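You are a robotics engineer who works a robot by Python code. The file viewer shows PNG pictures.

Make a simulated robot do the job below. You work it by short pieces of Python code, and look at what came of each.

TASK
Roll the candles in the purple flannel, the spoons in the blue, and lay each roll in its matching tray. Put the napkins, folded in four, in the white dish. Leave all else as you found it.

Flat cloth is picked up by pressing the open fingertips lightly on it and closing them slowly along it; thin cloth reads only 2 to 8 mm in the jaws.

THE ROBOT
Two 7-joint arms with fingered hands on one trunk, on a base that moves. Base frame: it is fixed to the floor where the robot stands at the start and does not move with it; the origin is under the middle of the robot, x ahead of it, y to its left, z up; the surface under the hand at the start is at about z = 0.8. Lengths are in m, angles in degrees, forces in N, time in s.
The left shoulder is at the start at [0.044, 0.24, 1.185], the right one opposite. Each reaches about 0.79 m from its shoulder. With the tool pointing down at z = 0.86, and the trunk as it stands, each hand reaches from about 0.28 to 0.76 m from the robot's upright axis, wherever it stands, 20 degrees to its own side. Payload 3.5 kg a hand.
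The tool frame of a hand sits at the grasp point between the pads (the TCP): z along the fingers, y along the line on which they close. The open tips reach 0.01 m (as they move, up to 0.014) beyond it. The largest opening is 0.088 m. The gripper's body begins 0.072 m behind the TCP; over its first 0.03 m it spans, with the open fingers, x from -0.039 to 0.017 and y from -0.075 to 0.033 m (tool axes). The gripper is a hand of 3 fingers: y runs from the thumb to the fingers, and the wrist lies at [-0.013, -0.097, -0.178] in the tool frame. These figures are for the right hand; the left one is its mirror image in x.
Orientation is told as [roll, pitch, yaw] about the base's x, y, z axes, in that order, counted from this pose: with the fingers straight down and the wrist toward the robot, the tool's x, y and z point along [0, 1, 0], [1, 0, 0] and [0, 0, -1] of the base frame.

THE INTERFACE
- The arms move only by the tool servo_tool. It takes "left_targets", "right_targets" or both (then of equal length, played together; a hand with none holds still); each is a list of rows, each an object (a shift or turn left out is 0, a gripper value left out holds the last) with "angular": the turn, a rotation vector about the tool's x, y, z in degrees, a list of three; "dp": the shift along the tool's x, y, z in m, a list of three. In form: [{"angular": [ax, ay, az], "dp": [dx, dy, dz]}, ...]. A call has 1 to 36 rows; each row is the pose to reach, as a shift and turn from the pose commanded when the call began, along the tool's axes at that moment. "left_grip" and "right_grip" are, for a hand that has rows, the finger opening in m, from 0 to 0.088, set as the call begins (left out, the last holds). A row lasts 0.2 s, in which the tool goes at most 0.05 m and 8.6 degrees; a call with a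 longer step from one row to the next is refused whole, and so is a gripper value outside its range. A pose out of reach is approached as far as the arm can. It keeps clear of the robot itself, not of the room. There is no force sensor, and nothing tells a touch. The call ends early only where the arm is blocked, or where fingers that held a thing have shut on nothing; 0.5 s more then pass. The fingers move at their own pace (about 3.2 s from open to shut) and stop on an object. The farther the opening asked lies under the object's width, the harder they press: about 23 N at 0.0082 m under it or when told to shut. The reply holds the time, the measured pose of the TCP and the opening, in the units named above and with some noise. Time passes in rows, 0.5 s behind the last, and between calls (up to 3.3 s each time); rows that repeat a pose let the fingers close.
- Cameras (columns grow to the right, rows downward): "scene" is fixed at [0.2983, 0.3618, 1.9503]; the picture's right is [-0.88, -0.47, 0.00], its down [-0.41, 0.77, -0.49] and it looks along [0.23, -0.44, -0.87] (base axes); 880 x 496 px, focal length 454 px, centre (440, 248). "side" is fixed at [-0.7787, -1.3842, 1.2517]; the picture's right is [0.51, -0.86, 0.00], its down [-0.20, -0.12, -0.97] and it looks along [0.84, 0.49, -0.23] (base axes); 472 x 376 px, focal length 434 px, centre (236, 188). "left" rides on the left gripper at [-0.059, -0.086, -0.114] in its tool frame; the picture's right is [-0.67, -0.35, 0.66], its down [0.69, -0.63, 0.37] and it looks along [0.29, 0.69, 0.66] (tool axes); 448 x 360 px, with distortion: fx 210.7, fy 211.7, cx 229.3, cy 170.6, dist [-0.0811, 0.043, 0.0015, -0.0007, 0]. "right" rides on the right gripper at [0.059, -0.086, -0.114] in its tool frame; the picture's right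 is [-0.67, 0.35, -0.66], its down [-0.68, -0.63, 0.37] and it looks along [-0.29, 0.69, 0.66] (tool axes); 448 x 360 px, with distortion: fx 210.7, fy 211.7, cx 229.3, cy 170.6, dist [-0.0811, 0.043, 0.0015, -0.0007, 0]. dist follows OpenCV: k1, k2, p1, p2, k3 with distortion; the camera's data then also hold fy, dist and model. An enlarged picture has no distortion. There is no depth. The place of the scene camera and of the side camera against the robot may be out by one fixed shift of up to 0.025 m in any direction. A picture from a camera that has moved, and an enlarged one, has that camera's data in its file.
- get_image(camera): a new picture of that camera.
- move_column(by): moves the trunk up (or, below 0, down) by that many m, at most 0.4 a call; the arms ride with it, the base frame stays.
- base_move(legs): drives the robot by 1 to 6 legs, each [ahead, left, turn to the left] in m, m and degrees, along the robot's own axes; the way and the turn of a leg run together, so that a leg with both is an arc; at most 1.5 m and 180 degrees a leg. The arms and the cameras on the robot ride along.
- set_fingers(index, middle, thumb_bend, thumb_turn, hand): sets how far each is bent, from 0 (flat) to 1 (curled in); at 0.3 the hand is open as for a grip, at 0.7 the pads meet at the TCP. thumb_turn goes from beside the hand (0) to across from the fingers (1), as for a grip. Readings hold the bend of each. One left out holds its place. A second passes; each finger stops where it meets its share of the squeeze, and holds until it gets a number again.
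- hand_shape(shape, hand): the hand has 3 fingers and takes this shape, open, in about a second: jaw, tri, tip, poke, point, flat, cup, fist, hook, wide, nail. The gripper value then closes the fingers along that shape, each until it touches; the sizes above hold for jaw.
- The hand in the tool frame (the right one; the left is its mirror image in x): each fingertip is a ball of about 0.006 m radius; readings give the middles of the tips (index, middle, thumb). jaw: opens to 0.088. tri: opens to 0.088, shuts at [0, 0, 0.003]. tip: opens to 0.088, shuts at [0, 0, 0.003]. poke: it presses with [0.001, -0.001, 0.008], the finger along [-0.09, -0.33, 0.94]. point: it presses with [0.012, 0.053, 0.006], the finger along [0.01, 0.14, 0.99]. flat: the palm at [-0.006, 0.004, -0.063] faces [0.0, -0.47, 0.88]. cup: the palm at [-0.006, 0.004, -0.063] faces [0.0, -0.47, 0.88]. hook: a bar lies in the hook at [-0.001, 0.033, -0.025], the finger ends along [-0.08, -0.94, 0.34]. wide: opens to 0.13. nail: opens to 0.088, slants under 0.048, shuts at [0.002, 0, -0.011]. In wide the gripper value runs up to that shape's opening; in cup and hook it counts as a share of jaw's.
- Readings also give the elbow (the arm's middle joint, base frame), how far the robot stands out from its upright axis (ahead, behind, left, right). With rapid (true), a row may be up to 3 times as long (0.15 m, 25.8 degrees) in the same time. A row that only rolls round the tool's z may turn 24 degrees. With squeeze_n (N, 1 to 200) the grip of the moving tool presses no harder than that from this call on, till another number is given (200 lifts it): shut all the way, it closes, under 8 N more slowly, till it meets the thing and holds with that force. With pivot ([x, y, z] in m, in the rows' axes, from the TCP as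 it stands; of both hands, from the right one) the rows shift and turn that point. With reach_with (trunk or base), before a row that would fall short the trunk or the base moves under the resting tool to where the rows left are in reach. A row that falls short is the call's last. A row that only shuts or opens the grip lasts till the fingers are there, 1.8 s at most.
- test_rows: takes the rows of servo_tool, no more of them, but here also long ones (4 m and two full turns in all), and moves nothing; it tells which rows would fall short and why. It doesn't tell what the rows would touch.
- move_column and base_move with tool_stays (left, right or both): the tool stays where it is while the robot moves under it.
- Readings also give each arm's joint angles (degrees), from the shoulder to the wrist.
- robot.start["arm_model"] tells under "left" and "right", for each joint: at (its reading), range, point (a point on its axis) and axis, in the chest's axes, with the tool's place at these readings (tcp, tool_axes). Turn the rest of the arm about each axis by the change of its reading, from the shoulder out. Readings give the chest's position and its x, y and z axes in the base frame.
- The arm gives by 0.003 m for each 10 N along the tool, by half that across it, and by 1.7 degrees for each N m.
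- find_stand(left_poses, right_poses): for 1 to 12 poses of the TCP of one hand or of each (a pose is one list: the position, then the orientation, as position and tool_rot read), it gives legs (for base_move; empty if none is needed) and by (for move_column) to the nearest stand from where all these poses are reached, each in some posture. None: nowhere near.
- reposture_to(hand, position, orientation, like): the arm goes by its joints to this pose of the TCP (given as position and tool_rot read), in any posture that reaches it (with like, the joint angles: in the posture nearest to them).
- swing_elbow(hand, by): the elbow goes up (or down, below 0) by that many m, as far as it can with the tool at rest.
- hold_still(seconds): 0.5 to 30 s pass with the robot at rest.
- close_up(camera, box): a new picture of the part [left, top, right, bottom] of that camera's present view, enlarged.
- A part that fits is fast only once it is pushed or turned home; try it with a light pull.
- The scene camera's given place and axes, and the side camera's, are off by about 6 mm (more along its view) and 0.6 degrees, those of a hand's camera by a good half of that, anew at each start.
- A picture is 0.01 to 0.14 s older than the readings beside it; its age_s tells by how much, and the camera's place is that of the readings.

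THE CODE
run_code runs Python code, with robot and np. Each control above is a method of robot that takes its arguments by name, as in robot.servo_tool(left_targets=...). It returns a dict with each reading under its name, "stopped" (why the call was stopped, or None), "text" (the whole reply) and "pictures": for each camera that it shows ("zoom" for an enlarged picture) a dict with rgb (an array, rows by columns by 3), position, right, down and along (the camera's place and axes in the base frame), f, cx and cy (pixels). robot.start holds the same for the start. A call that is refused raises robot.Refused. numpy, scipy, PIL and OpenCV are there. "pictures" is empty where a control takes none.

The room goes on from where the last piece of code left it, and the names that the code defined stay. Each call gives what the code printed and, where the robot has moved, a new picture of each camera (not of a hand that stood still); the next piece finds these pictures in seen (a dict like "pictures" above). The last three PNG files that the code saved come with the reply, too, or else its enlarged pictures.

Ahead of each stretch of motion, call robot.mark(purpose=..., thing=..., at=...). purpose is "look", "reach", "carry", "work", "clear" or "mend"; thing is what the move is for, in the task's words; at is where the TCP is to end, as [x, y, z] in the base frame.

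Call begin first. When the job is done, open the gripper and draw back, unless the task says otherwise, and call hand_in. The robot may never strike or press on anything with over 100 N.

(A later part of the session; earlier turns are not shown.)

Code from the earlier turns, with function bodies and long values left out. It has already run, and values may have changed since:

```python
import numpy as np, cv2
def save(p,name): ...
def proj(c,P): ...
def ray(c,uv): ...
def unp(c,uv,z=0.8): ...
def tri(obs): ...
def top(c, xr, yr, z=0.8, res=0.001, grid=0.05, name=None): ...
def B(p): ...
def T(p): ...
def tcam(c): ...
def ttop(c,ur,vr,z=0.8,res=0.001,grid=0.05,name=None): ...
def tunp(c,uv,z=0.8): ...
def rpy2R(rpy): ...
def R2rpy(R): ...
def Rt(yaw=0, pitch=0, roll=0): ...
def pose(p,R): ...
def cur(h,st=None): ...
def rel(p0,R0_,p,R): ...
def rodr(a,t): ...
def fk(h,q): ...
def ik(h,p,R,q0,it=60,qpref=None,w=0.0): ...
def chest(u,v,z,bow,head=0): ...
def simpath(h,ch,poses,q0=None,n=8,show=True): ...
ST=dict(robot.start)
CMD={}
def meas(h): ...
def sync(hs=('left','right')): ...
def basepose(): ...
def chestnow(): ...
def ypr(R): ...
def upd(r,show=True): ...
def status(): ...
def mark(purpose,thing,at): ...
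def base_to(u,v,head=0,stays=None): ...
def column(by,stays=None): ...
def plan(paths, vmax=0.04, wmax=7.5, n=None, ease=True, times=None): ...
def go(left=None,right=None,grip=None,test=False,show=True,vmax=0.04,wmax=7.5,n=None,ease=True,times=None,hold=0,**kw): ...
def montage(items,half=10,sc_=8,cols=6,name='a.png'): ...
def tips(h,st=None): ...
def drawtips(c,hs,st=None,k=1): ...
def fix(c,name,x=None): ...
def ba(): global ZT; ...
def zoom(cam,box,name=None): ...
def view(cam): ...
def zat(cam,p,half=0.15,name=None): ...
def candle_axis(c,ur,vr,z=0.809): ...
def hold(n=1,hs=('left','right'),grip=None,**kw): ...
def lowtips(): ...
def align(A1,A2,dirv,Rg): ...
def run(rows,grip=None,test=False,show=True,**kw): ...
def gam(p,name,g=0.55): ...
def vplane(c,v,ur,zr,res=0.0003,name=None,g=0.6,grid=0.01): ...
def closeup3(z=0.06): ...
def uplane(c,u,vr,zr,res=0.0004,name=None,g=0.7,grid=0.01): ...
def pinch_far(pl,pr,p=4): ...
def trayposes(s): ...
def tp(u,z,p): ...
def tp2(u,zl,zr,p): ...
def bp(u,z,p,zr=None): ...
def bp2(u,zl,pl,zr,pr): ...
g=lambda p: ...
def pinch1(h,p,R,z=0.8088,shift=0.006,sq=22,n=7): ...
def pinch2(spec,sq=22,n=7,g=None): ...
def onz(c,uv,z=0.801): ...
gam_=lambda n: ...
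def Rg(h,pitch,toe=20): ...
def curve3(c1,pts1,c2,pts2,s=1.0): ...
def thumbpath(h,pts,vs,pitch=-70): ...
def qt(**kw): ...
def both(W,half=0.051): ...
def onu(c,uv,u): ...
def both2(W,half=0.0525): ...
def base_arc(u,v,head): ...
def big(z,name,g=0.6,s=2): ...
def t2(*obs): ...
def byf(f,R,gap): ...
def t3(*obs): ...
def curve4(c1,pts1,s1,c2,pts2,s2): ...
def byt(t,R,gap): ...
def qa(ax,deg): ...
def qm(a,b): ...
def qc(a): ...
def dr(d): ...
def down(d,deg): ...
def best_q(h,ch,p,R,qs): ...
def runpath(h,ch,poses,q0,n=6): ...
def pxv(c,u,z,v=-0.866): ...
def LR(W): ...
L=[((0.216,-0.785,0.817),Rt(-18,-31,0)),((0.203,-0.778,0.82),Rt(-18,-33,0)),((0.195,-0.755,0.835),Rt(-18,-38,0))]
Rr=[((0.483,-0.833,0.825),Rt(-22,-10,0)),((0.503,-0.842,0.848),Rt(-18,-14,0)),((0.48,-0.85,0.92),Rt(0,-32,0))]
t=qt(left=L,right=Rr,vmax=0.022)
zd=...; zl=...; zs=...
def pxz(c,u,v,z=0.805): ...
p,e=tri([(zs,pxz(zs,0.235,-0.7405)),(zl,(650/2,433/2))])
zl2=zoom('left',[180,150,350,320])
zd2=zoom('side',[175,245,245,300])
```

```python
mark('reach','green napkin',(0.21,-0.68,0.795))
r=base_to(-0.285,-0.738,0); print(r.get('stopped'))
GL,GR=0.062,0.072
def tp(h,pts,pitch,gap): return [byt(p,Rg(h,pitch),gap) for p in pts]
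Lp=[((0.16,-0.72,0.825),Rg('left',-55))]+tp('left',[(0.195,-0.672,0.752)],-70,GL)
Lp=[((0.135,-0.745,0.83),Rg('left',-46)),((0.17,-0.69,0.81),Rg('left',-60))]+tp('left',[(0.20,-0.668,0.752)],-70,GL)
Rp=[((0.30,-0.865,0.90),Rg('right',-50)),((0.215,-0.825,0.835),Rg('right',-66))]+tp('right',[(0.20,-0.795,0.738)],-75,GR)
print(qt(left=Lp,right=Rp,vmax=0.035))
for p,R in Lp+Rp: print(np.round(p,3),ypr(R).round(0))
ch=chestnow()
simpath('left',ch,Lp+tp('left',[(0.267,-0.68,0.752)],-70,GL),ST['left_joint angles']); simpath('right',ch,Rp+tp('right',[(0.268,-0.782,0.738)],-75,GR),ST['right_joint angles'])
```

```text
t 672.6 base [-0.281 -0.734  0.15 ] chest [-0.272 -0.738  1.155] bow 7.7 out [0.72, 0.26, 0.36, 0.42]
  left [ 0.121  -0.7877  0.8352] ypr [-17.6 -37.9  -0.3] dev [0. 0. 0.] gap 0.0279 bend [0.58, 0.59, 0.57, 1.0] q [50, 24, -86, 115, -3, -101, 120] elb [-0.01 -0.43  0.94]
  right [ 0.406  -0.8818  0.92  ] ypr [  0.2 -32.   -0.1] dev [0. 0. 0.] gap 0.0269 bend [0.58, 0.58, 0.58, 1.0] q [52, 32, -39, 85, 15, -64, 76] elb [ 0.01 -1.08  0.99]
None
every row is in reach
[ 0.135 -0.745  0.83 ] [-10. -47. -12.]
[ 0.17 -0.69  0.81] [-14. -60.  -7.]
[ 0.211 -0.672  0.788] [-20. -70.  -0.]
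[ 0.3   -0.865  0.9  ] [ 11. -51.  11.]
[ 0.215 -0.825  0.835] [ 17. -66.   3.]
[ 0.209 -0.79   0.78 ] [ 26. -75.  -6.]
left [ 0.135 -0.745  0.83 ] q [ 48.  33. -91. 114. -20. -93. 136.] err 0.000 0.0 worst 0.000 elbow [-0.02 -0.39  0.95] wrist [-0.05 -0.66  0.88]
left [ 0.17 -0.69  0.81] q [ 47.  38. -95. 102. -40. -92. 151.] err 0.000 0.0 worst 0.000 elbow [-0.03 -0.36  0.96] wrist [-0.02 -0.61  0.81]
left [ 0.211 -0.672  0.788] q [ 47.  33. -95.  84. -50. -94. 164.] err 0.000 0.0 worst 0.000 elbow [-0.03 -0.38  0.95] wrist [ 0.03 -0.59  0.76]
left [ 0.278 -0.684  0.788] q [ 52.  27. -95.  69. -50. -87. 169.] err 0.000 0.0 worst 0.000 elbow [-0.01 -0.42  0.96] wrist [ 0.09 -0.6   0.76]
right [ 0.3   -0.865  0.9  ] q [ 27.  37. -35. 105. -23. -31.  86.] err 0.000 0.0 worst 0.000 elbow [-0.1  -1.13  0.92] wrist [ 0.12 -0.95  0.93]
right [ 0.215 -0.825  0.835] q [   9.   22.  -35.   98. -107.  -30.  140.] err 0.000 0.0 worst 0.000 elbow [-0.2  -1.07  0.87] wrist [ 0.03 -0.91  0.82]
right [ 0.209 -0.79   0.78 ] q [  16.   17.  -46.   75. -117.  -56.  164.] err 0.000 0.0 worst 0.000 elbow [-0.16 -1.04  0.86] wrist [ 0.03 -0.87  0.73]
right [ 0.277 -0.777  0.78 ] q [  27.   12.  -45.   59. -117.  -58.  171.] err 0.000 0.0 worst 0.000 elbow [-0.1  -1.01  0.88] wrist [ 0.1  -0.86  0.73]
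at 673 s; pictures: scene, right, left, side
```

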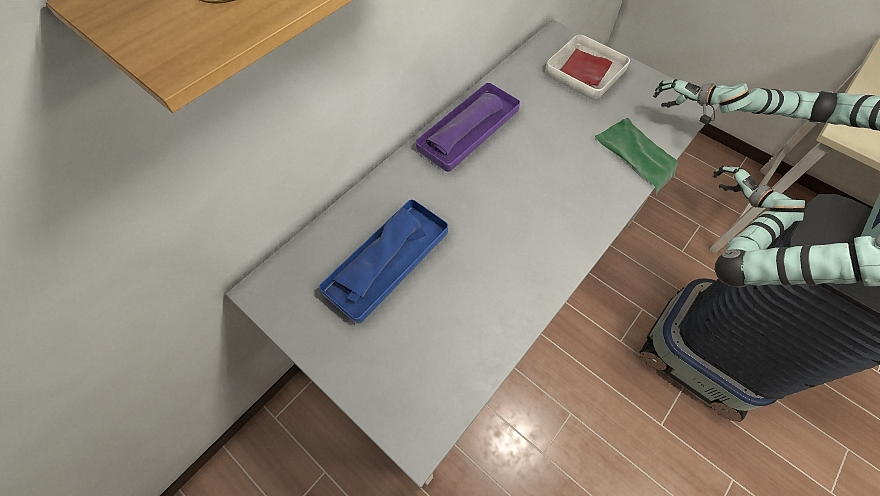

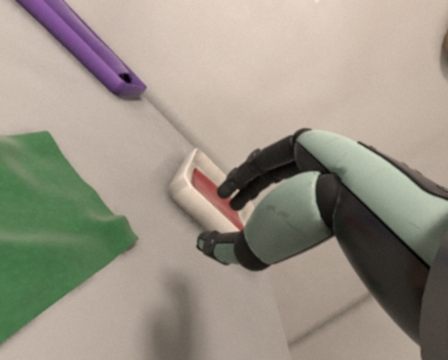

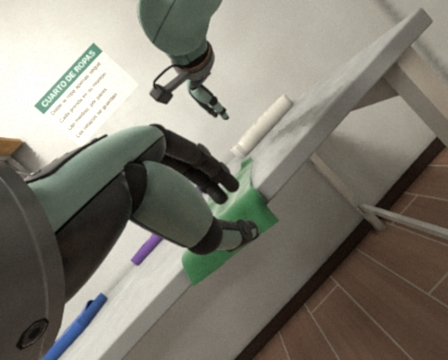

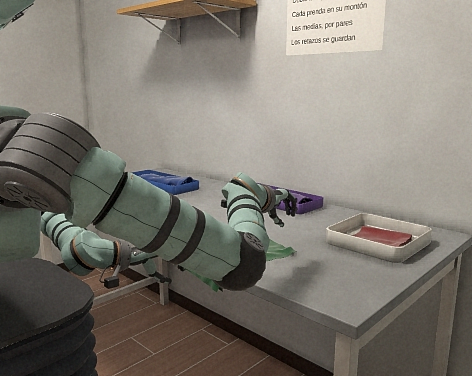

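```python
def tl(**paths):
    args={h+'_targets':[rel(*CMD[h],np.array(p,float),R) for p,R in ps] for h,ps in paths.items()}
    r=robot.test_rows(**args); return r['text']
Lg=tp('left',[(0.245,-0.677,0.752),(0.267,-0.682,0.752),(0.265,-0.682,0.758),(0.2515,-0.68,0.764),(0.250,-0.68,0.775),(0.250,-0.68,0.787)],-70,GL)
Rgp=tp('right',[(0.245,-0.786,0.738),(0.268,-0.782,0.738),(0.268,-0.782,0.748),(0.256,-0.782,0.754),(0.245,-0.781,0.764),(0.234,-0.78,0.789)],-75,GR)
vc=-0.731
lift=both([(0.30,vc+0.0,0.90,-66),(0.34,vc,1.0,-45),(0.37,vc,1.15,-27)],0.051)
print(tl(left=Lp+Lg+[((0.25,-0.68,0.805),Rg('left',-70))]+lift['left'],right=Rp+Rgp+[((0.234,-0.78,0.805),Rg('right',-75))]+lift['right']))
q=simpath('left',ch,Lp+Lg[1:2]+[((0.25,-0.68,0.805),Rg('left',-70))]+lift['left'],ST['left_joint angles'])
q=simpath('right',ch,Rp+Rgp[1:2]+[((0.234,-0.78,0.805),Rg('right',-75))]+lift['right'],ST['right_joint angles'])
```

```text
every row is in reach
left fingertips at the last pose, as now bent (base frame): [[0.223, -0.756, 1.158], [0.23, -0.744, 1.155], [0.193, -0.74, 1.139]]
right fingertips at the last pose, as now bent (base frame): [[0.205, -0.84, 1.158], [0.205, -0.854, 1.154], [0.17, -0.842, 1.139]]
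left [ 0.135 -0.745  0.83 ] q [ 48.  33. -91. 114. -20. -93. 136.] err 0.000 0.0 worst 0.000 elbow [-0.02 -0.39  0.95] wrist [-0.05 -0.66  0.88]
left [ 0.17 -0.69  0.81] q [ 47.  38. -95. 102. -40. -92. 151.] err 0.000 0.0 worst 0.000 elbow [-0.03 -0.36  0.96] wrist [-0.02 -0.61  0.81]
left [ 0.211 -0.672  0.788] q [ 47.  33. -95.  84. -50. -94. 164.] err 0.000 0.0 worst 0.000 elbow [-0.03 -0.38  0.95] wrist [ 0.03 -0.59  0.76]
left [ 0.278 -0.686  0.788] q [ 53.  27. -95.  69. -50. -87. 169.] err 0.000 0.0 worst 0.000 elbow [-0.   -0.42  0.96] wrist [ 0.09 -0.61  0.76]
left [ 0.25  -0.68   0.805] q [ 51.  32. -94.  80. -48. -89. 164.] err 0.000 0.0 worst 0.000 elbow [-0.01 -0.4   0.96] wrist [ 0.07 -0.6   0.77]
left [ 0.3  -0.68  0.9 ] q [ 63.  41. -91.  94. -36. -80. 153.] err 0.000 0.0 worst 0.000 elbow [ 0.02 -0.37  1.03] wrist [ 0.11 -0.6   0.88]
left [ 0.34 -0.68  1.  ] q [ 83.  52. -87. 105.   3. -61. 133.] err 0.000 0.0 worst 0.000 elbow [ 0.05 -0.35  1.14] wrist [ 0.16 -0.6   1.05]
left [ 0.37 -0.68  1.15] q [116.  56. -97.  93.  60. -41. 101.] err 0.000 0.0 worst 0.000 elbow [ 0.03 -0.38  1.3 ] wrist [ 0.21 -0.6   1.25]
right [ 0.3   -0.865  0.9  ] q [ 27.  37. -35. 105. -23. -31.  86.] err 0.000 0.0 worst 0.000 elbow [-0.1  -1.13  0.92] wrist [ 0.12 -0.95  0.93]
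right [ 0.215 -0.825  0.835] q [   9.   22.  -35.   98. -107.  -30.  140.] err 0.000 0.0 worst 0.000 elbow [-0.2  -1.07  0.87] wrist [ 0.03 -0.91  0.82]
right [ 0.209 -0.79   0.78 ] q [  16.   17.  -46.   75. -117.  -56.  164.] err 0.000 0.0 worst 0.000 elbow [-0.16 -1.04  0.86] wrist [ 0.03 -0.87  0.73]
right [ 0.277 -0.777  0.78 ] q [  27.   12.  -45.   59. -117.  -58.  171.] err 0.000 0.0 worst 0.000 elbow [-0.1  -1.01  0.88] wrist [ 0.1  -0.86  0.73]
right [ 0.234 -0.78   0.805] q [  19.   16.  -44.   77. -116.  -51.  159.] err 0.000 0.0 worst 0.000 elbow [-0.15 -1.04  0.86] wrist [ 0.05 -0.86  0.76]
right [ 0.3   -0.782  0.9  ] q [ 20.   6. -22.  92. -99. -10. 114.] err 0.000 0.0 worst 0.000 elbow [-0.14 -0.99  0.86] wrist [ 0.11 -0.86  0.88]
right [ 0.34  -0.782  1.   ] q [  33.  -21.   14.   99. -161.   46.  128.] err 0.013 10.4 worst 0.013 elbow [-0.1  -0.86  0.9 ] wrist [ 0.17 -0.89  1.01]
right [ 0.37  -0.782  1.15 ] q [  70.   19.   -2.   80. -161.   85.  161.] err 0.024 18.5 worst 0.029 elbow [ 0.07 -1.    1.05] wrist [ 0.26 -0.92  1.25]
at 673 s; pictures: scene, side
```

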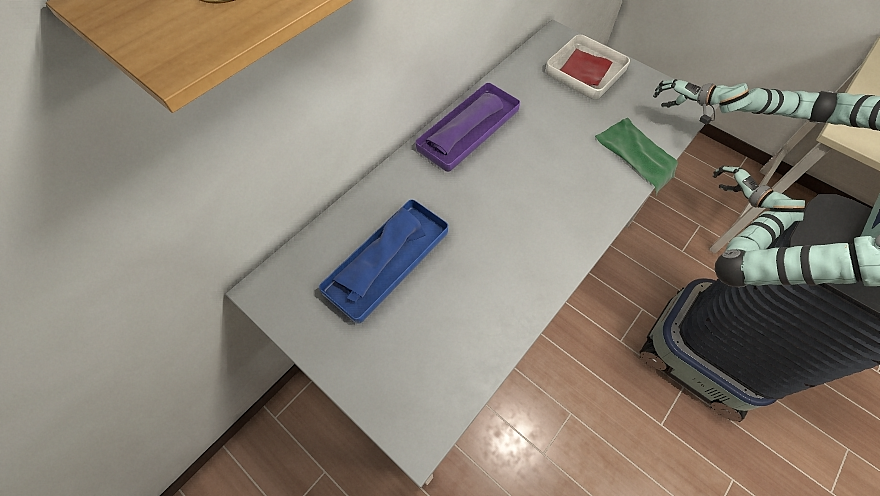

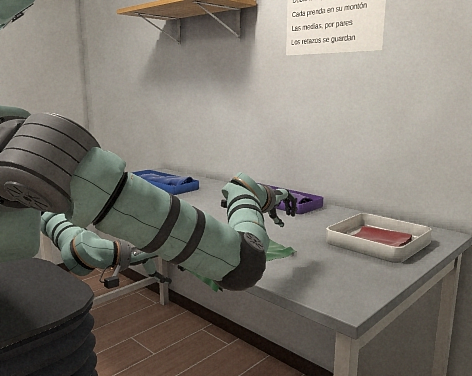

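```python
mark('reach','green napkin',(0.211,-0.672,0.788))
r=go(left=Lp,right=Rp,grip={'left':GL,'right':GR},vmax=0.035)
print(T(tips('left')).round(3),T(tips('right')).round(3))
zl=zoom('left',[150,130,350,310]); big(zl,'a.png',0.6,2)
zr=zoom('right',[100,130,300,310]); big(zr,'b.png',0.6,2)
zd=zoom('side',[155,235,245,307]); big(zd,'c.png',0.5,2)
```

```text
t 675.6 base [-0.281 -0.734  0.25 ] chest [-0.272 -0.738  1.154] bow 7.7 out [0.52, 0.26, 0.43, 0.4]
  left [ 0.2111 -0.6712  0.7888] ypr [-19.7 -70.1  -0.2] dev [0.2 0.8 0.6] gap 0.0611 bend [0.42, 0.42, 0.42, 0.99] q [47, 34, -95, 84, -50, -94, 163] elb [-0.03 -0.38  0.95]
  right [ 0.2085 -0.79    0.7799] ypr [ 25.8 -74.6  -6.3] dev [-0.4  0.4  0. ] gap 0.0725 bend [0.38, 0.37, 0.37, 0.99] q [22, 23, -58, 76, -98, -66, 159] elb [-0.13 -1.06  0.88]
[[ 0.224 -0.681  0.823]
 [ 0.229 -0.668  0.823]
 [ 0.202 -0.668  0.752]] [[ 0.219 -0.779  0.819]
 [ 0.224 -0.793  0.82 ]
 [ 0.201 -0.794  0.738]]
at 676 s; pictures: scene, right, left, side, a.png, b.png, c.png
```

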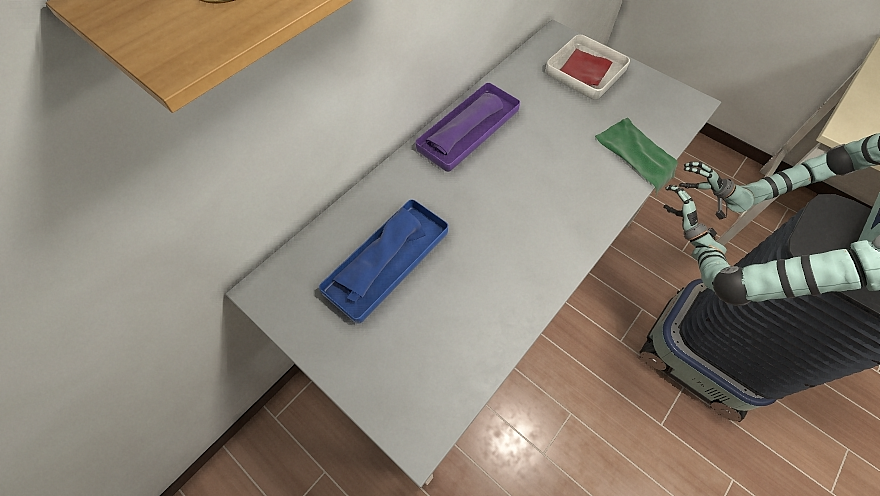

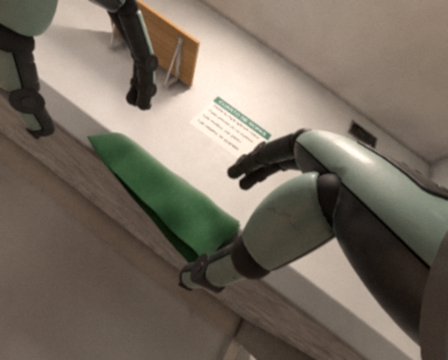

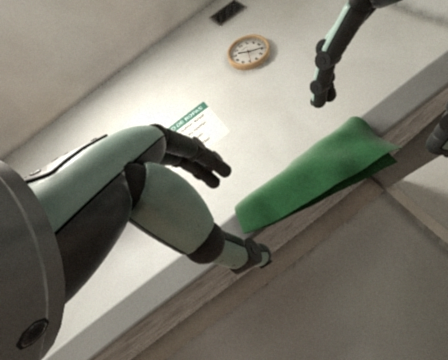

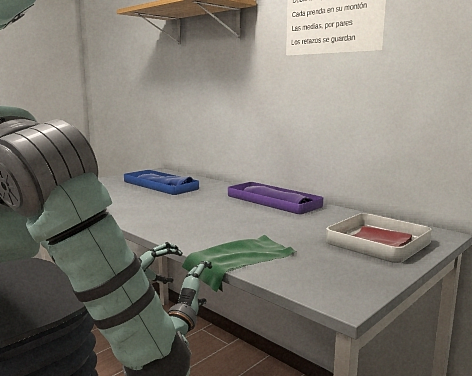

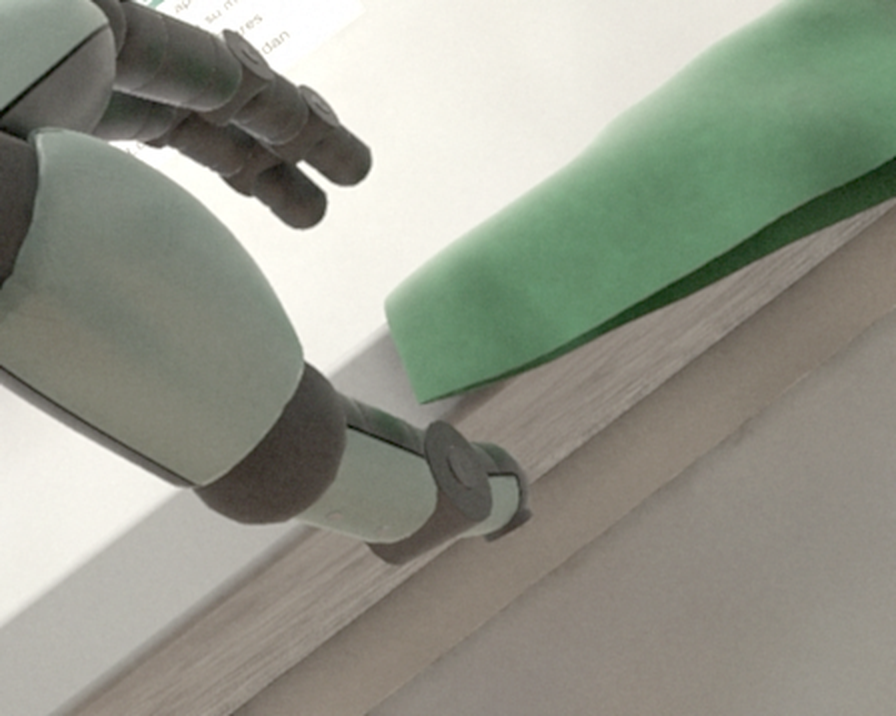

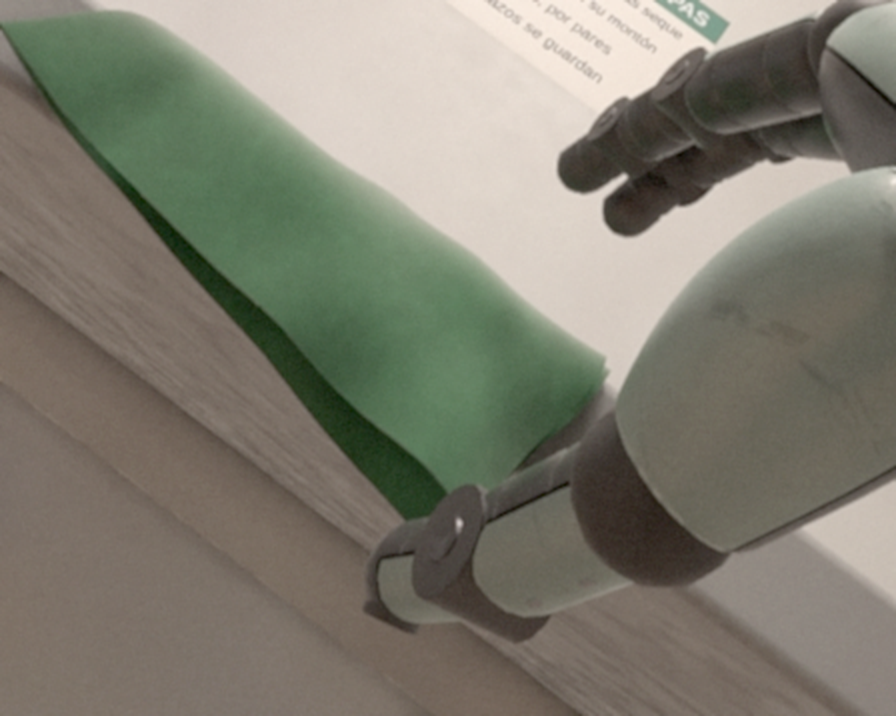

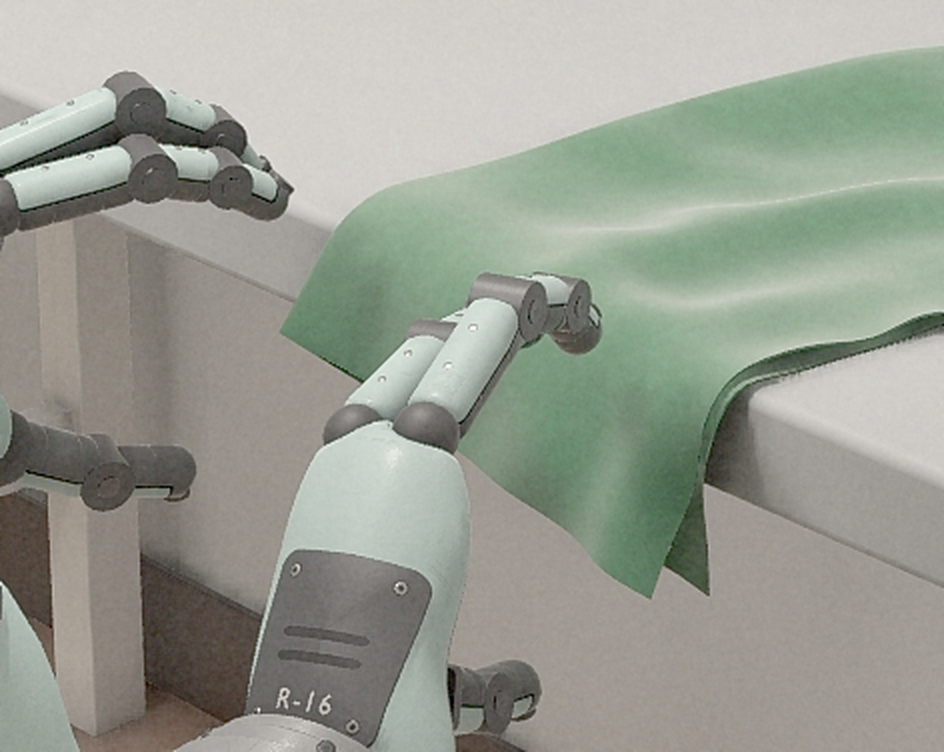

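```python
zl2=zoom('left',[300,100,420,200]); big(zl2,'a.png',0.55,2)
cl=view('left')
p,e=tri([(zd,(709/2,596/2)),(cl,(397,160.5))]); print('low corner',T(p).round(4),np.round(e,4))
p,e=tri([(zd,(651/2,598/2)),(cl,(398,147.5))]); print('top corner',T(p).round(4),np.round(e,4))
print('crease end',t2((zd,(281,333)),(zl,(422,403))), t2((zr,(2,25)),(zl,(422,403))))
for u in (0.245,0.255):
    print(u,[onu(zr,(x/2,y/2),u).tolist() for x,y in[(150,228),(260,350),(340,447),(400,517)]])
    print(u,[onu(zl,(x/2,y/2),u).tolist() for x,y in[(560,358),(700,288),(895,195)]])
```

```text
low corner [ 0.2559 -0.8049  0.7471] [0.0001 0.0001]
top corner [ 0.2383 -0.803   0.7534] [0.0008 0.0008]
crease end ([0.2431, -0.6625, 0.7759], [0.0002, 0.0002]) ([0.2406, -0.6626, 0.7749], [0.0007, 0.0007])
0.245 [[0.245, -0.7148, 0.7606], [0.245, -0.7485, 0.7548], [0.245, -0.7731, 0.7495], [0.245, -0.7906, 0.7461]]
0.245 [[0.245, -0.6916, 0.7665], [0.245, -0.7235, 0.7607], [0.245, -0.7662, 0.7521]]
0.255 [[0.255, -0.7111, 0.7624], [0.255, -0.7468, 0.7562], [0.255, -0.7727, 0.7507], [0.255, -0.7912, 0.747]]
0.255 [[0.255, -0.6922, 0.7676], [0.255, -0.7259, 0.7615], [0.255, -0.771, 0.7525]]
at 676 s; pictures: a.png
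```

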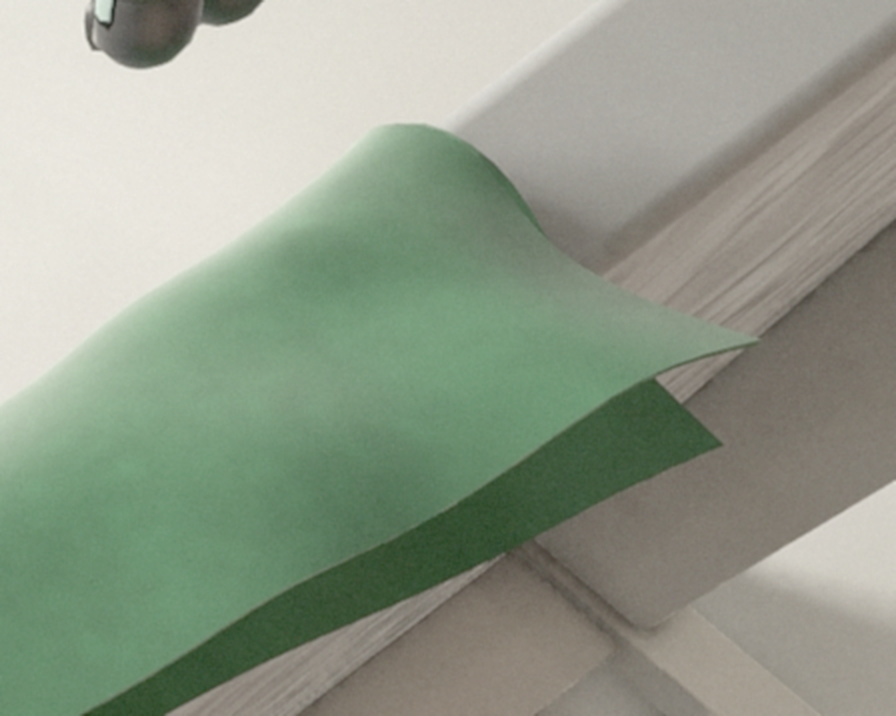

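```python
print('cams',T(zl['position']).round(3),T(zr['position']).round(3))
for x,y in[(0,745/1.0),(150,636),(300,525)]:
    print('slab lower edge L',onu(zl,(x/2,y/2),0.260))
for x,y in[(240,712),(540,480),(700,365),(890,232)]:
    print('rail top L',[onz(zl,(x/2,y/2),z).tolist() for z in(0.770,0.772)])
for x,y in[(0,272),(180,410),(360,550)]:
    print('rail top R',[onz(zr,(x/2,y/2),z).tolist() for z in(0.770,0.772)])
for x,y in[(0,50),(690,590),(850,700)]:
    print('slab lower edge R',onu(zr,(x/2,y/2),0.260))
for x,y in[(400,690),(650,500),(880,345)]:
    print('rail bottom L',onu(zl,(x/2,y/2),0.29))
```

```text
cams [ 0.065 -0.68   0.746] [ 0.071 -0.779  0.73 ]
slab lower edge L [ 0.26   -0.5369  0.7752]
slab lower edge L [ 0.26   -0.5791  0.7743]
slab lower edge L [ 0.26   -0.6217  0.7737]
rail top L [[1.1055, -0.1999, 0.77], [1.1907, -0.1606, 0.772]]
rail top L [[1.0305, -0.641, 0.77], [1.1097, -0.6378, 0.772]]
rail top L [[1.3404, -0.9104, 0.77], [1.4449, -0.9293, 0.772]]
rail top L [[2.7975, -1.8849, 0.77], [3.0213, -1.9836, 0.772]]
rail top R [[0.9593, -0.3815, 0.77], [1.0035, -0.3617, 0.772]]
rail top R [[0.9586, -0.604, 0.77], [1.0028, -0.5953, 0.772]]
rail top R [[0.9887, -0.8258, 0.77], [1.0344, -0.8282, 0.772]]
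slab lower edge R [ 0.26   -0.6541  0.7744]
slab lower edge R [ 0.26   -0.854   0.7715]
slab lower edge R [ 0.26   -0.8973  0.7735]
rail bottom L [ 0.29   -0.614   0.7332]
rail bottom L [ 0.29   -0.69    0.7329]
rail bottom L [ 0.29   -0.7572  0.7292]
at 676 s; pictures: none, as the robot has not moved
```

```python
GR=0.08
Lg=tp('left',[(0.245,-0.678,0.752),(0.267,-0.682,0.753),(0.266,-0.682,0.758),(0.262,-0.682,0.761),(0.256,-0.682,0.763),(0.251,-0.682,0.769),(0.249,-0.682,0.778),(0.248,-0.682,0.787)],-70,GL)
Rgp=tp('right',[(0.245,-0.785,0.736),(0.276,-0.778,0.736),(0.276,-0.778,0.744),(0.265,-0.778,0.748),(0.253,-0.778,0.753),(0.244,-0.778,0.762),(0.238,-0.778,0.773),(0.235,-0.778,0.785)],-75,GR)
tm=[2,1.6,1,1,1,1,1,1]
t=qt(left=Lg,right=Rgp,times=tm); print(t)
if 'every' in t:
    mark('reach','green napkin',tuple(Lg[-1][0]))
    r=go(left=Lg,right=Rgp,times=tm,grip={'left':None,'right':GR})
    print(T(tips('left')).round(3),T(tips('right')).round(3))
    zl=zoom('left',[170,130,400,315]); big(zl,'a.png',0.6,2)
    zr=zoom('right',[60,130,290,315]); big(zr,'b.png',0.6,2)
    zd=zoom('side',[165,232,245,296]); big(zd,'c.png',0.5,2)
```

```text
every row is in reach
t 678.1 base [-0.281 -0.734  0.15 ] chest [-0.271 -0.738  1.155] bow 7.7 out [0.57, 0.26, 0.42, 0.4]
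  left [ 0.2589 -0.6851  0.8233] ypr [-19.5 -70.   -0.3] dev [0.1 0.9 0.1] gap 0.0611 bend [0.42, 0.42, 0.42, 0.99] q [53, 33, -93, 84, -47, -88, 160] elb [-0.01 -0.39  0.97]
  right [ 0.2448 -0.7726  0.8303] ypr [ 25.8 -74.4  -6.2] dev [-0.1  0.4 -0.4] gap 0.08 bend [0.33, 0.34, 0.33, 0.98] q [26, 23, -55, 82, -94, -57, 149] elb [-0.11 -1.06  0.88]
[[ 0.272 -0.695  0.857]
 [ 0.277 -0.682  0.857]
 [ 0.249 -0.682  0.787]] [[ 0.257 -0.762  0.873]
 [ 0.261 -0.775  0.873]
 [ 0.234 -0.778  0.785]]
at 678 s; pictures: scene, right, left, side, a.png, b.png, c.png
```

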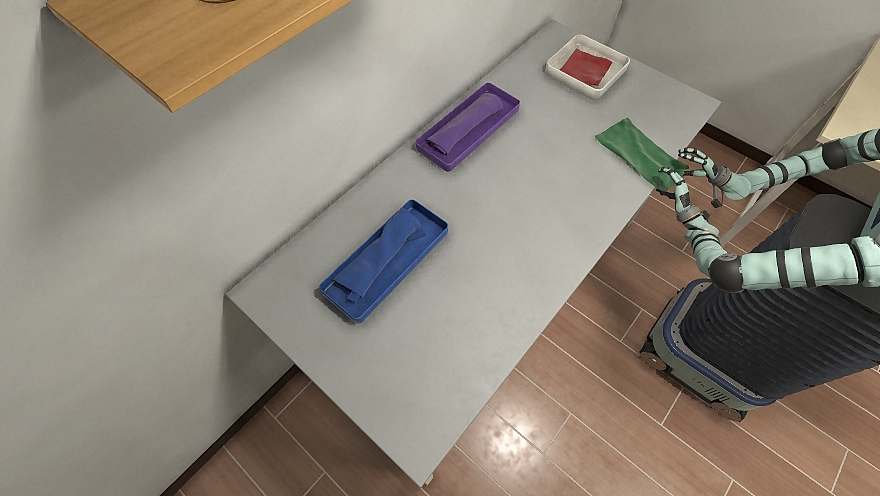

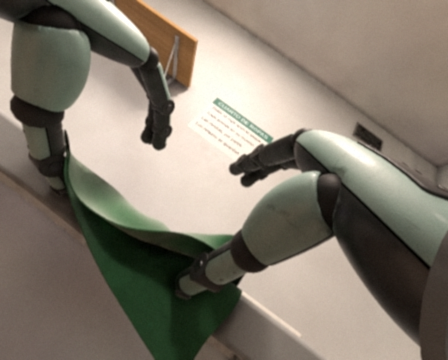

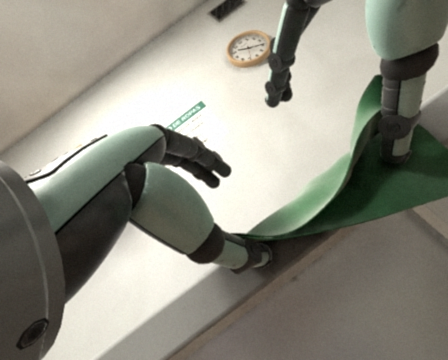

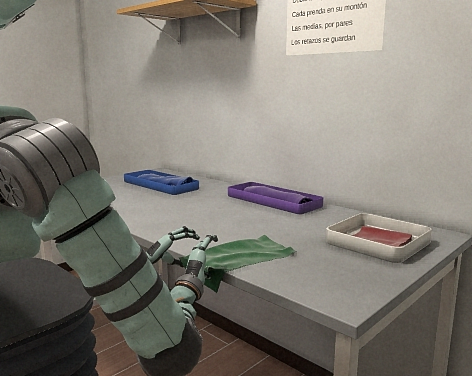

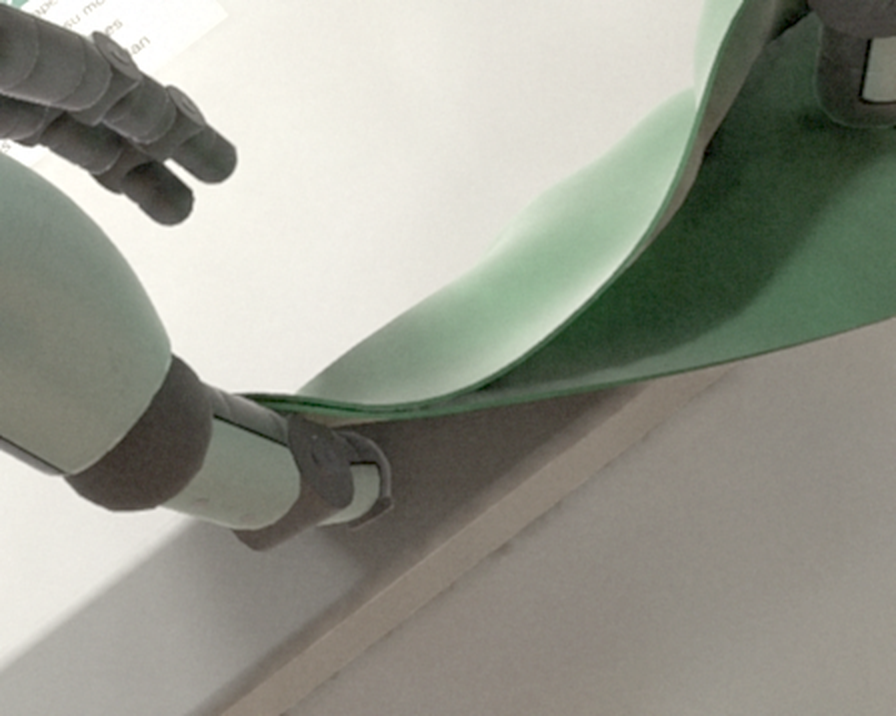

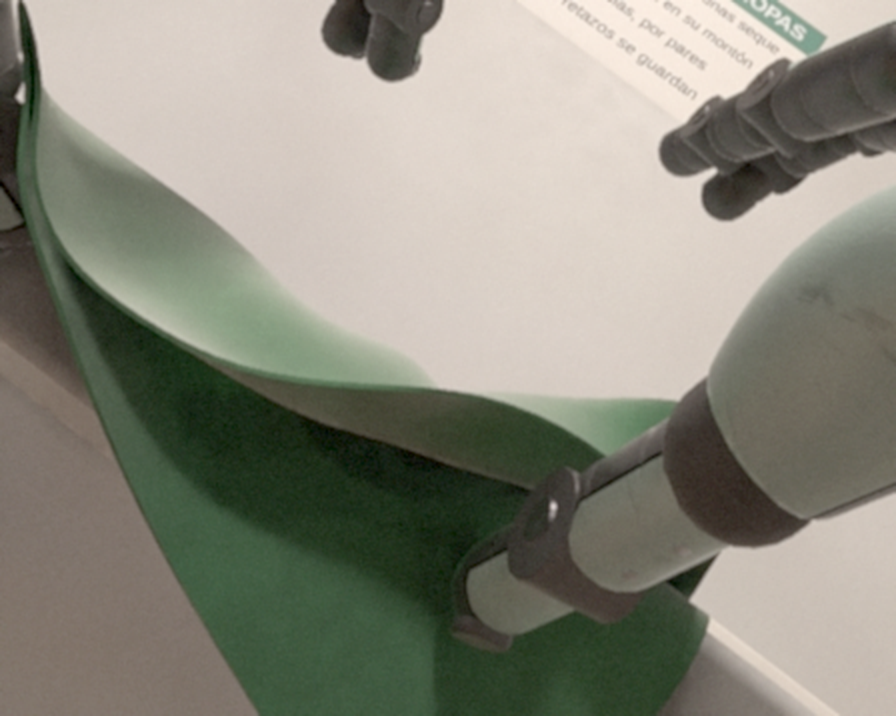

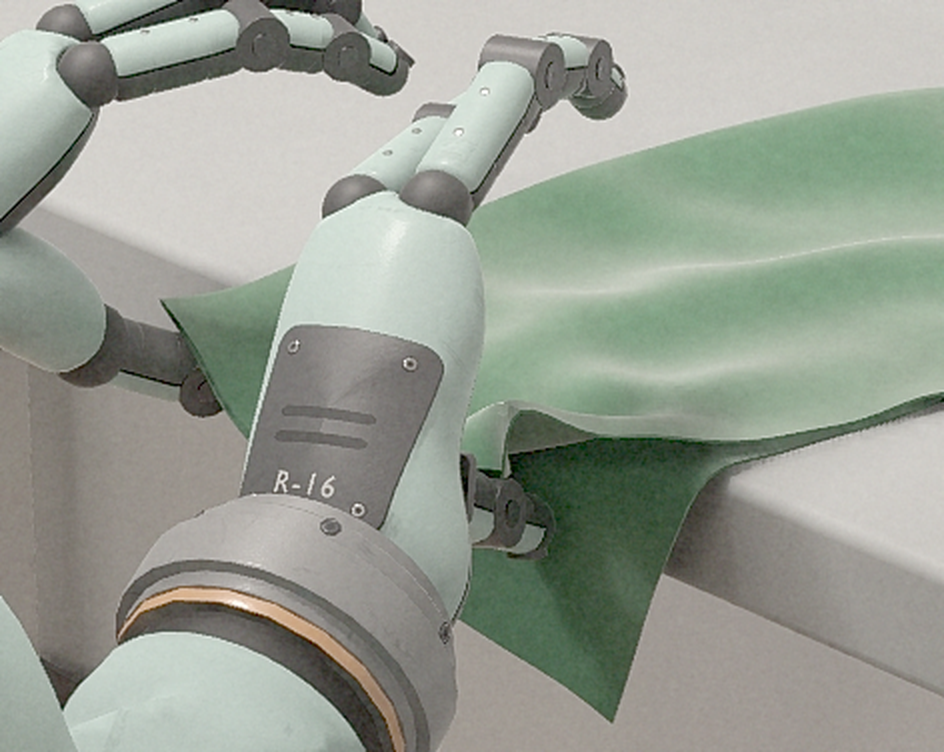

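```python
cl=view('left'); cr=view('right'); big(cl,'a.png',0.55,2); big(cr,'b.png',0.55,2)
zs=zat('scene',(0.25,-0.73,0.80),0.07); gam(zs,'c.png',0.7)
# lower edge by intersecting the two hand cameras' view planes
def edge3(c1,pts1,c2,pts2):
    out=[]
    P2=np.array(pts2,float)
    for p in pts1:
        best=None
        for u in np.arange(0.20,0.275,0.0005):
            q=onu(c1,p,u); uv=proj(tcam(c2),q)
            d=min(np.linalg.norm(uv-(a+(b-a)*np.clip((uv-a)@(b-a)/((b-a)@(b-a)),0,1))) for a,b in zip(P2[:-1],P2[1:]))
            if best is None or d<best[0]: best=(round(float(d),1),q.tolist())
        out.append(best)
    return out
for b in edge3(zl,[(450/2,412/2),(560/2,397/2),(660/2,377/2),(780/2,349/2),(894/2,316/2)],zr,[(20/2,200/2),(60/2,320/2),(120/2,470/2),(190/2,600/2),(260/2,714/2),(400/2,930/2)]): print(b)
for u in(0.235,0.245,0.255): print(onu(zd,(613/2,722/2),u),onu(zd,(462/2,622/2),u))
print('top corner',onu(zd,(510/2,403/2),0.205),'crease end',t2((zd,(161,299)),(zl,(243,393))))
```

```text
(0.2, [0.2185, -0.6988, 0.7843])
(0.3, [0.22, -0.7106, 0.7782])
(0.2, [0.22, -0.7212, 0.7734])
(0.1, [0.22, -0.7338, 0.7681])
(0.1, [0.221, -0.7462, 0.7637])
[ 0.235  -0.806   0.7515] [ 0.235  -0.7596  0.7587]
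[ 0.245  -0.7956  0.744 ] [ 0.245  -0.7485  0.7513]
[ 0.255  -0.7852  0.7366] [ 0.255  -0.7375  0.7439]
top corner [ 0.205  -0.8087  0.8342] crease end ([0.2274, -0.6746, 0.8071], [0.0048, 0.0048])
at 678 s; pictures: a.png, b.png, c.png
```

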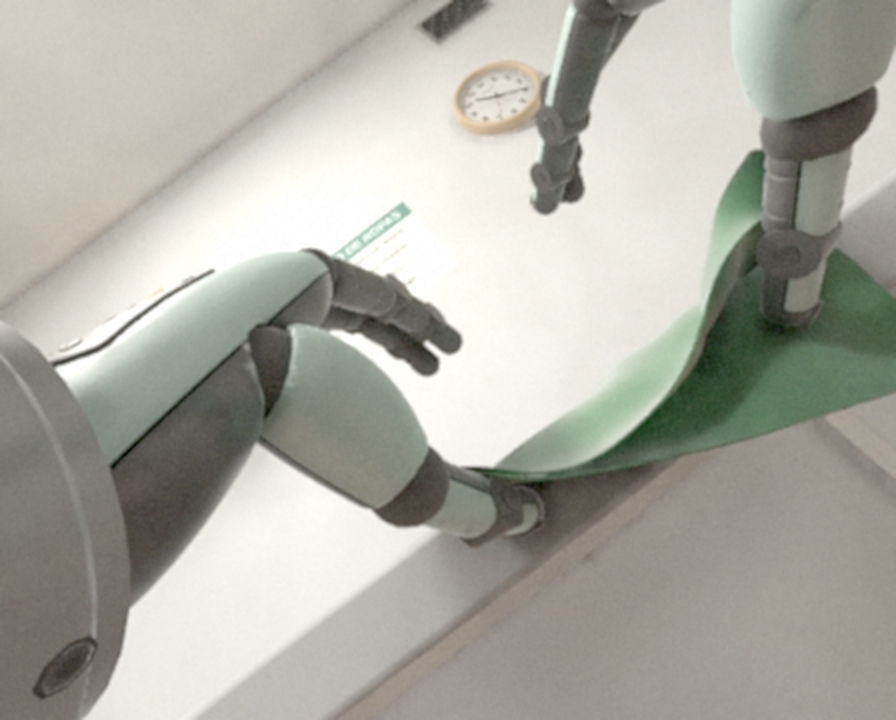

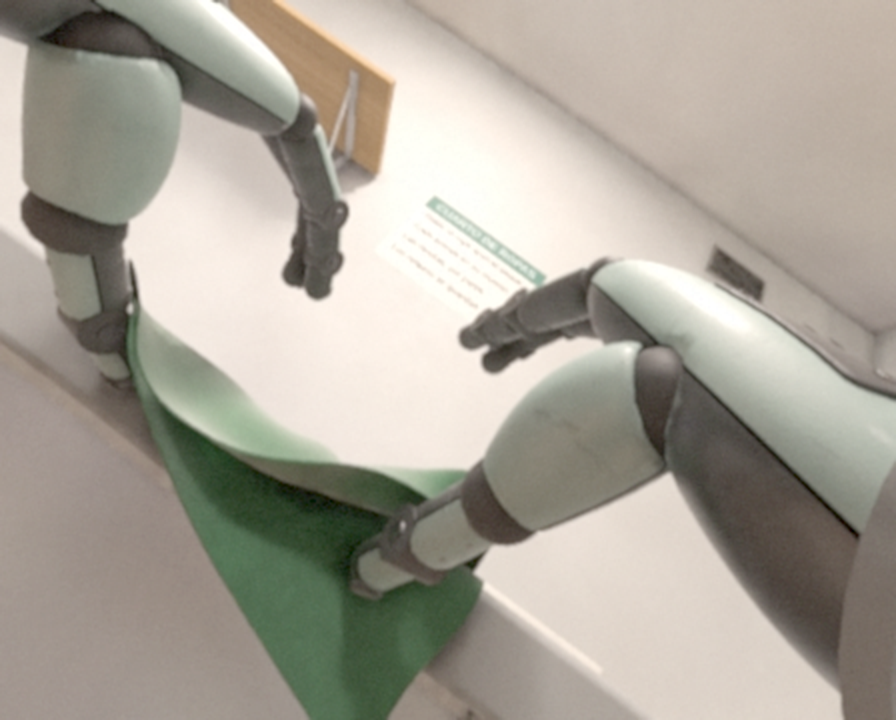

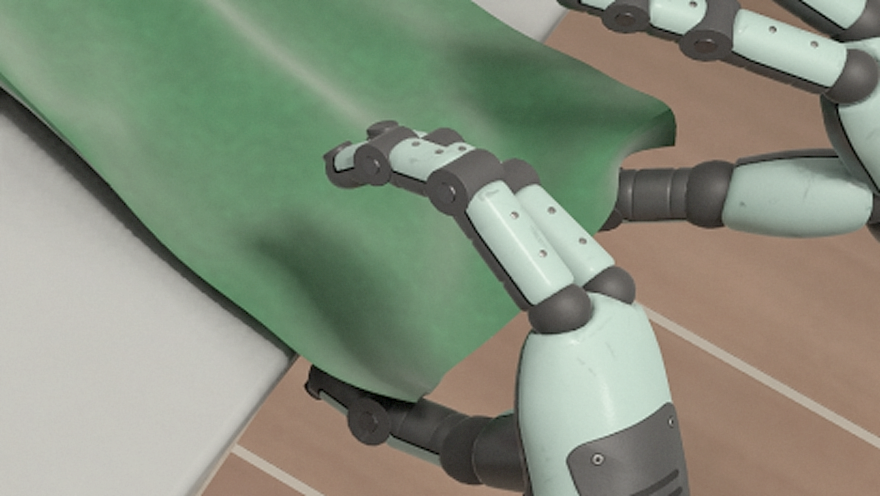

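```python
mark('reach','green napkin',(0.25,-0.688,0.804))
r=go(left=[((0.2555,-0.689,0.8145),Rg('left',-70)),((0.2505,-0.688,0.804),Rg('left',-70))],grip=0.0,n=11,ease=False,times=[1,1],hold=2,squeeze_n=18)
print(T(tips('left')).round(3))
zl=zoom('left',[170,130,400,315]); big(zl,'a.png',0.6,2)
zr=zoom('right',[0,70,260,280]); big(zr,'b.png',0.6,2)
zs=zat('scene',(0.25,-0.72,0.80),0.06); gam(zs,'c.png',0.7)
```

```text
t 681.5 base [-0.281 -0.734  0.15 ] chest [-0.272 -0.738  1.155] bow 7.7 out [0.56, 0.26, 0.41, 0.4]
  left [ 0.25   -0.6874  0.8047] ypr [-19.7 -70.1  -0.2] dev [-0.5  0.6  0.7] gap 0.0 bend [0.7, 0.7, 0.7, 1.0] q [51, 31, -93, 80, -49, -89, 162] elb [-0.01 -0.4   0.96]
  right [ 0.2447 -0.7726  0.8304] ypr [ 25.8 -74.5  -6.2] dev [-0.2  0.3 -0.3] gap 0.08 bend [0.33, 0.34, 0.33, 0.98] q [26, 23, -55, 82, -94, -57, 149] elb [-0.11 -1.06  0.88]
[[ 0.251 -0.694  0.804]
 [ 0.259 -0.68   0.807]
 [ 0.25  -0.687  0.796]]
at 682 s; pictures: scene, left, side, a.png, b.png, c.png
```

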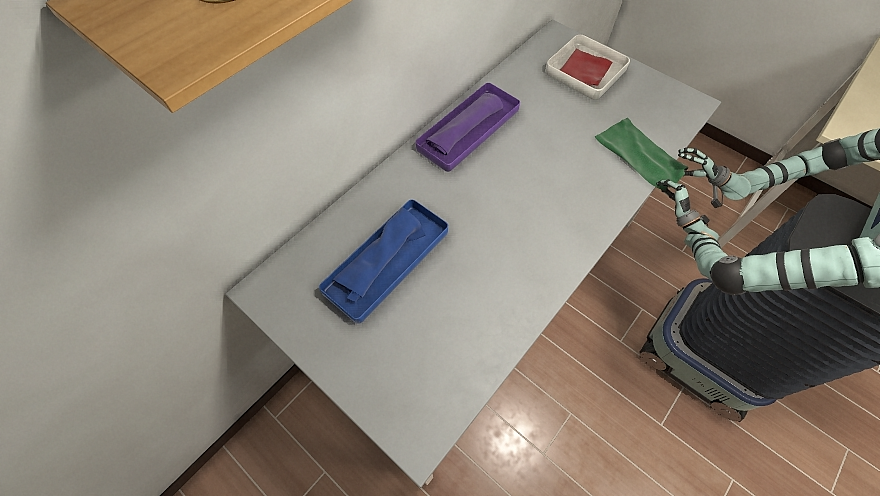

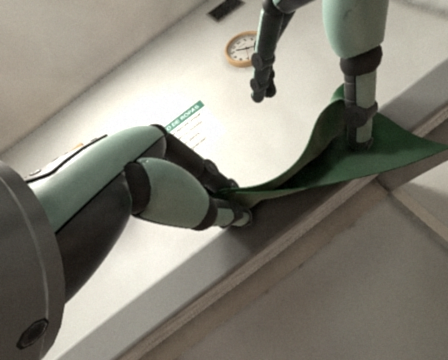

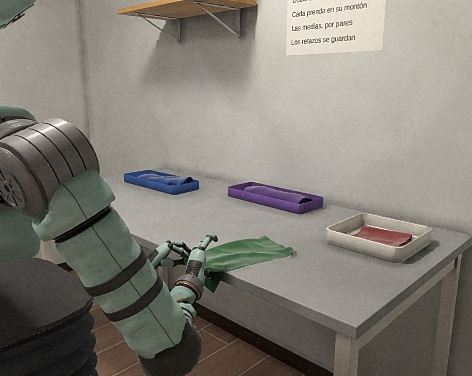

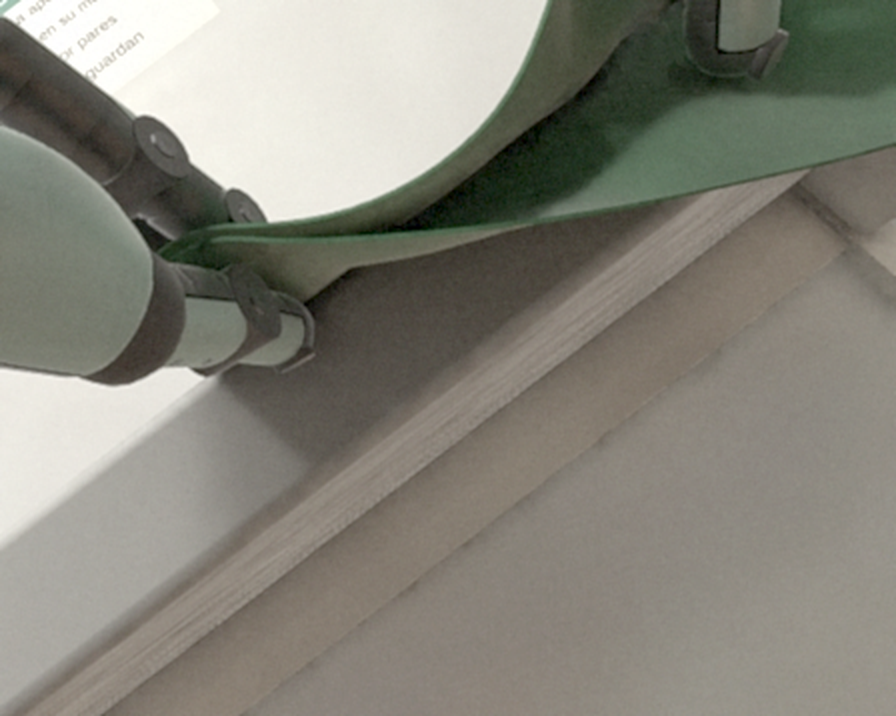

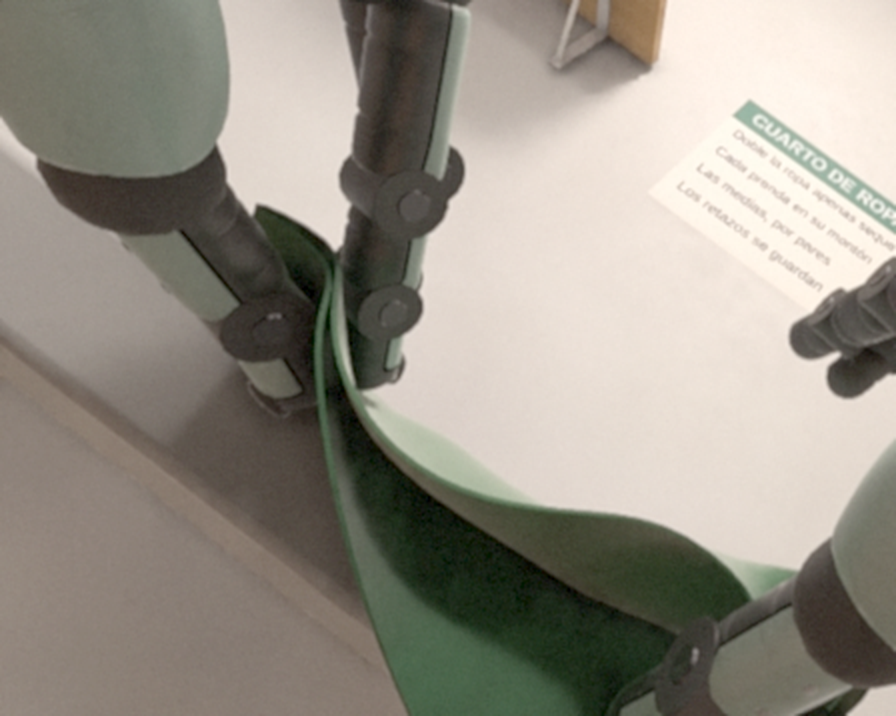

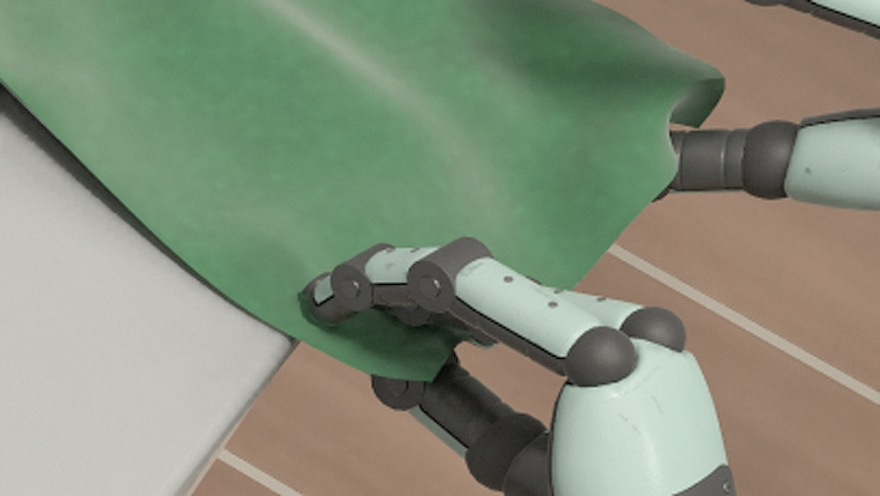

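```python
cl=view('left'); cr=view('right'); zd=zoom('side',[165,232,245,296]); big(zd,'c.png',0.5,2); big(cl,'a.png',0.55,2); big(cr,'b.png',0.55,2)
for b in edge3(zl,[(380/2,233/2),(500/2,227/2),(620/2,208/2),(760/2,181/2),(894/2,146/2)],zr,[(318/2,380/2),(335/2,480/2),(365/2,590/2),(410/2,714/2),(490/2,920/2)]): print(b)
```

```text
(0.6, [0.218, -0.7096, 0.7906])
(0.4, [0.2195, -0.7235, 0.7811])
(0.3, [0.2195, -0.7377, 0.7732])
(0.1, [0.22, -0.7541, 0.7651])
(0.4, [0.218, -0.7684, 0.7586])
at 682 s; pictures: c.png, a.png, b.png
```

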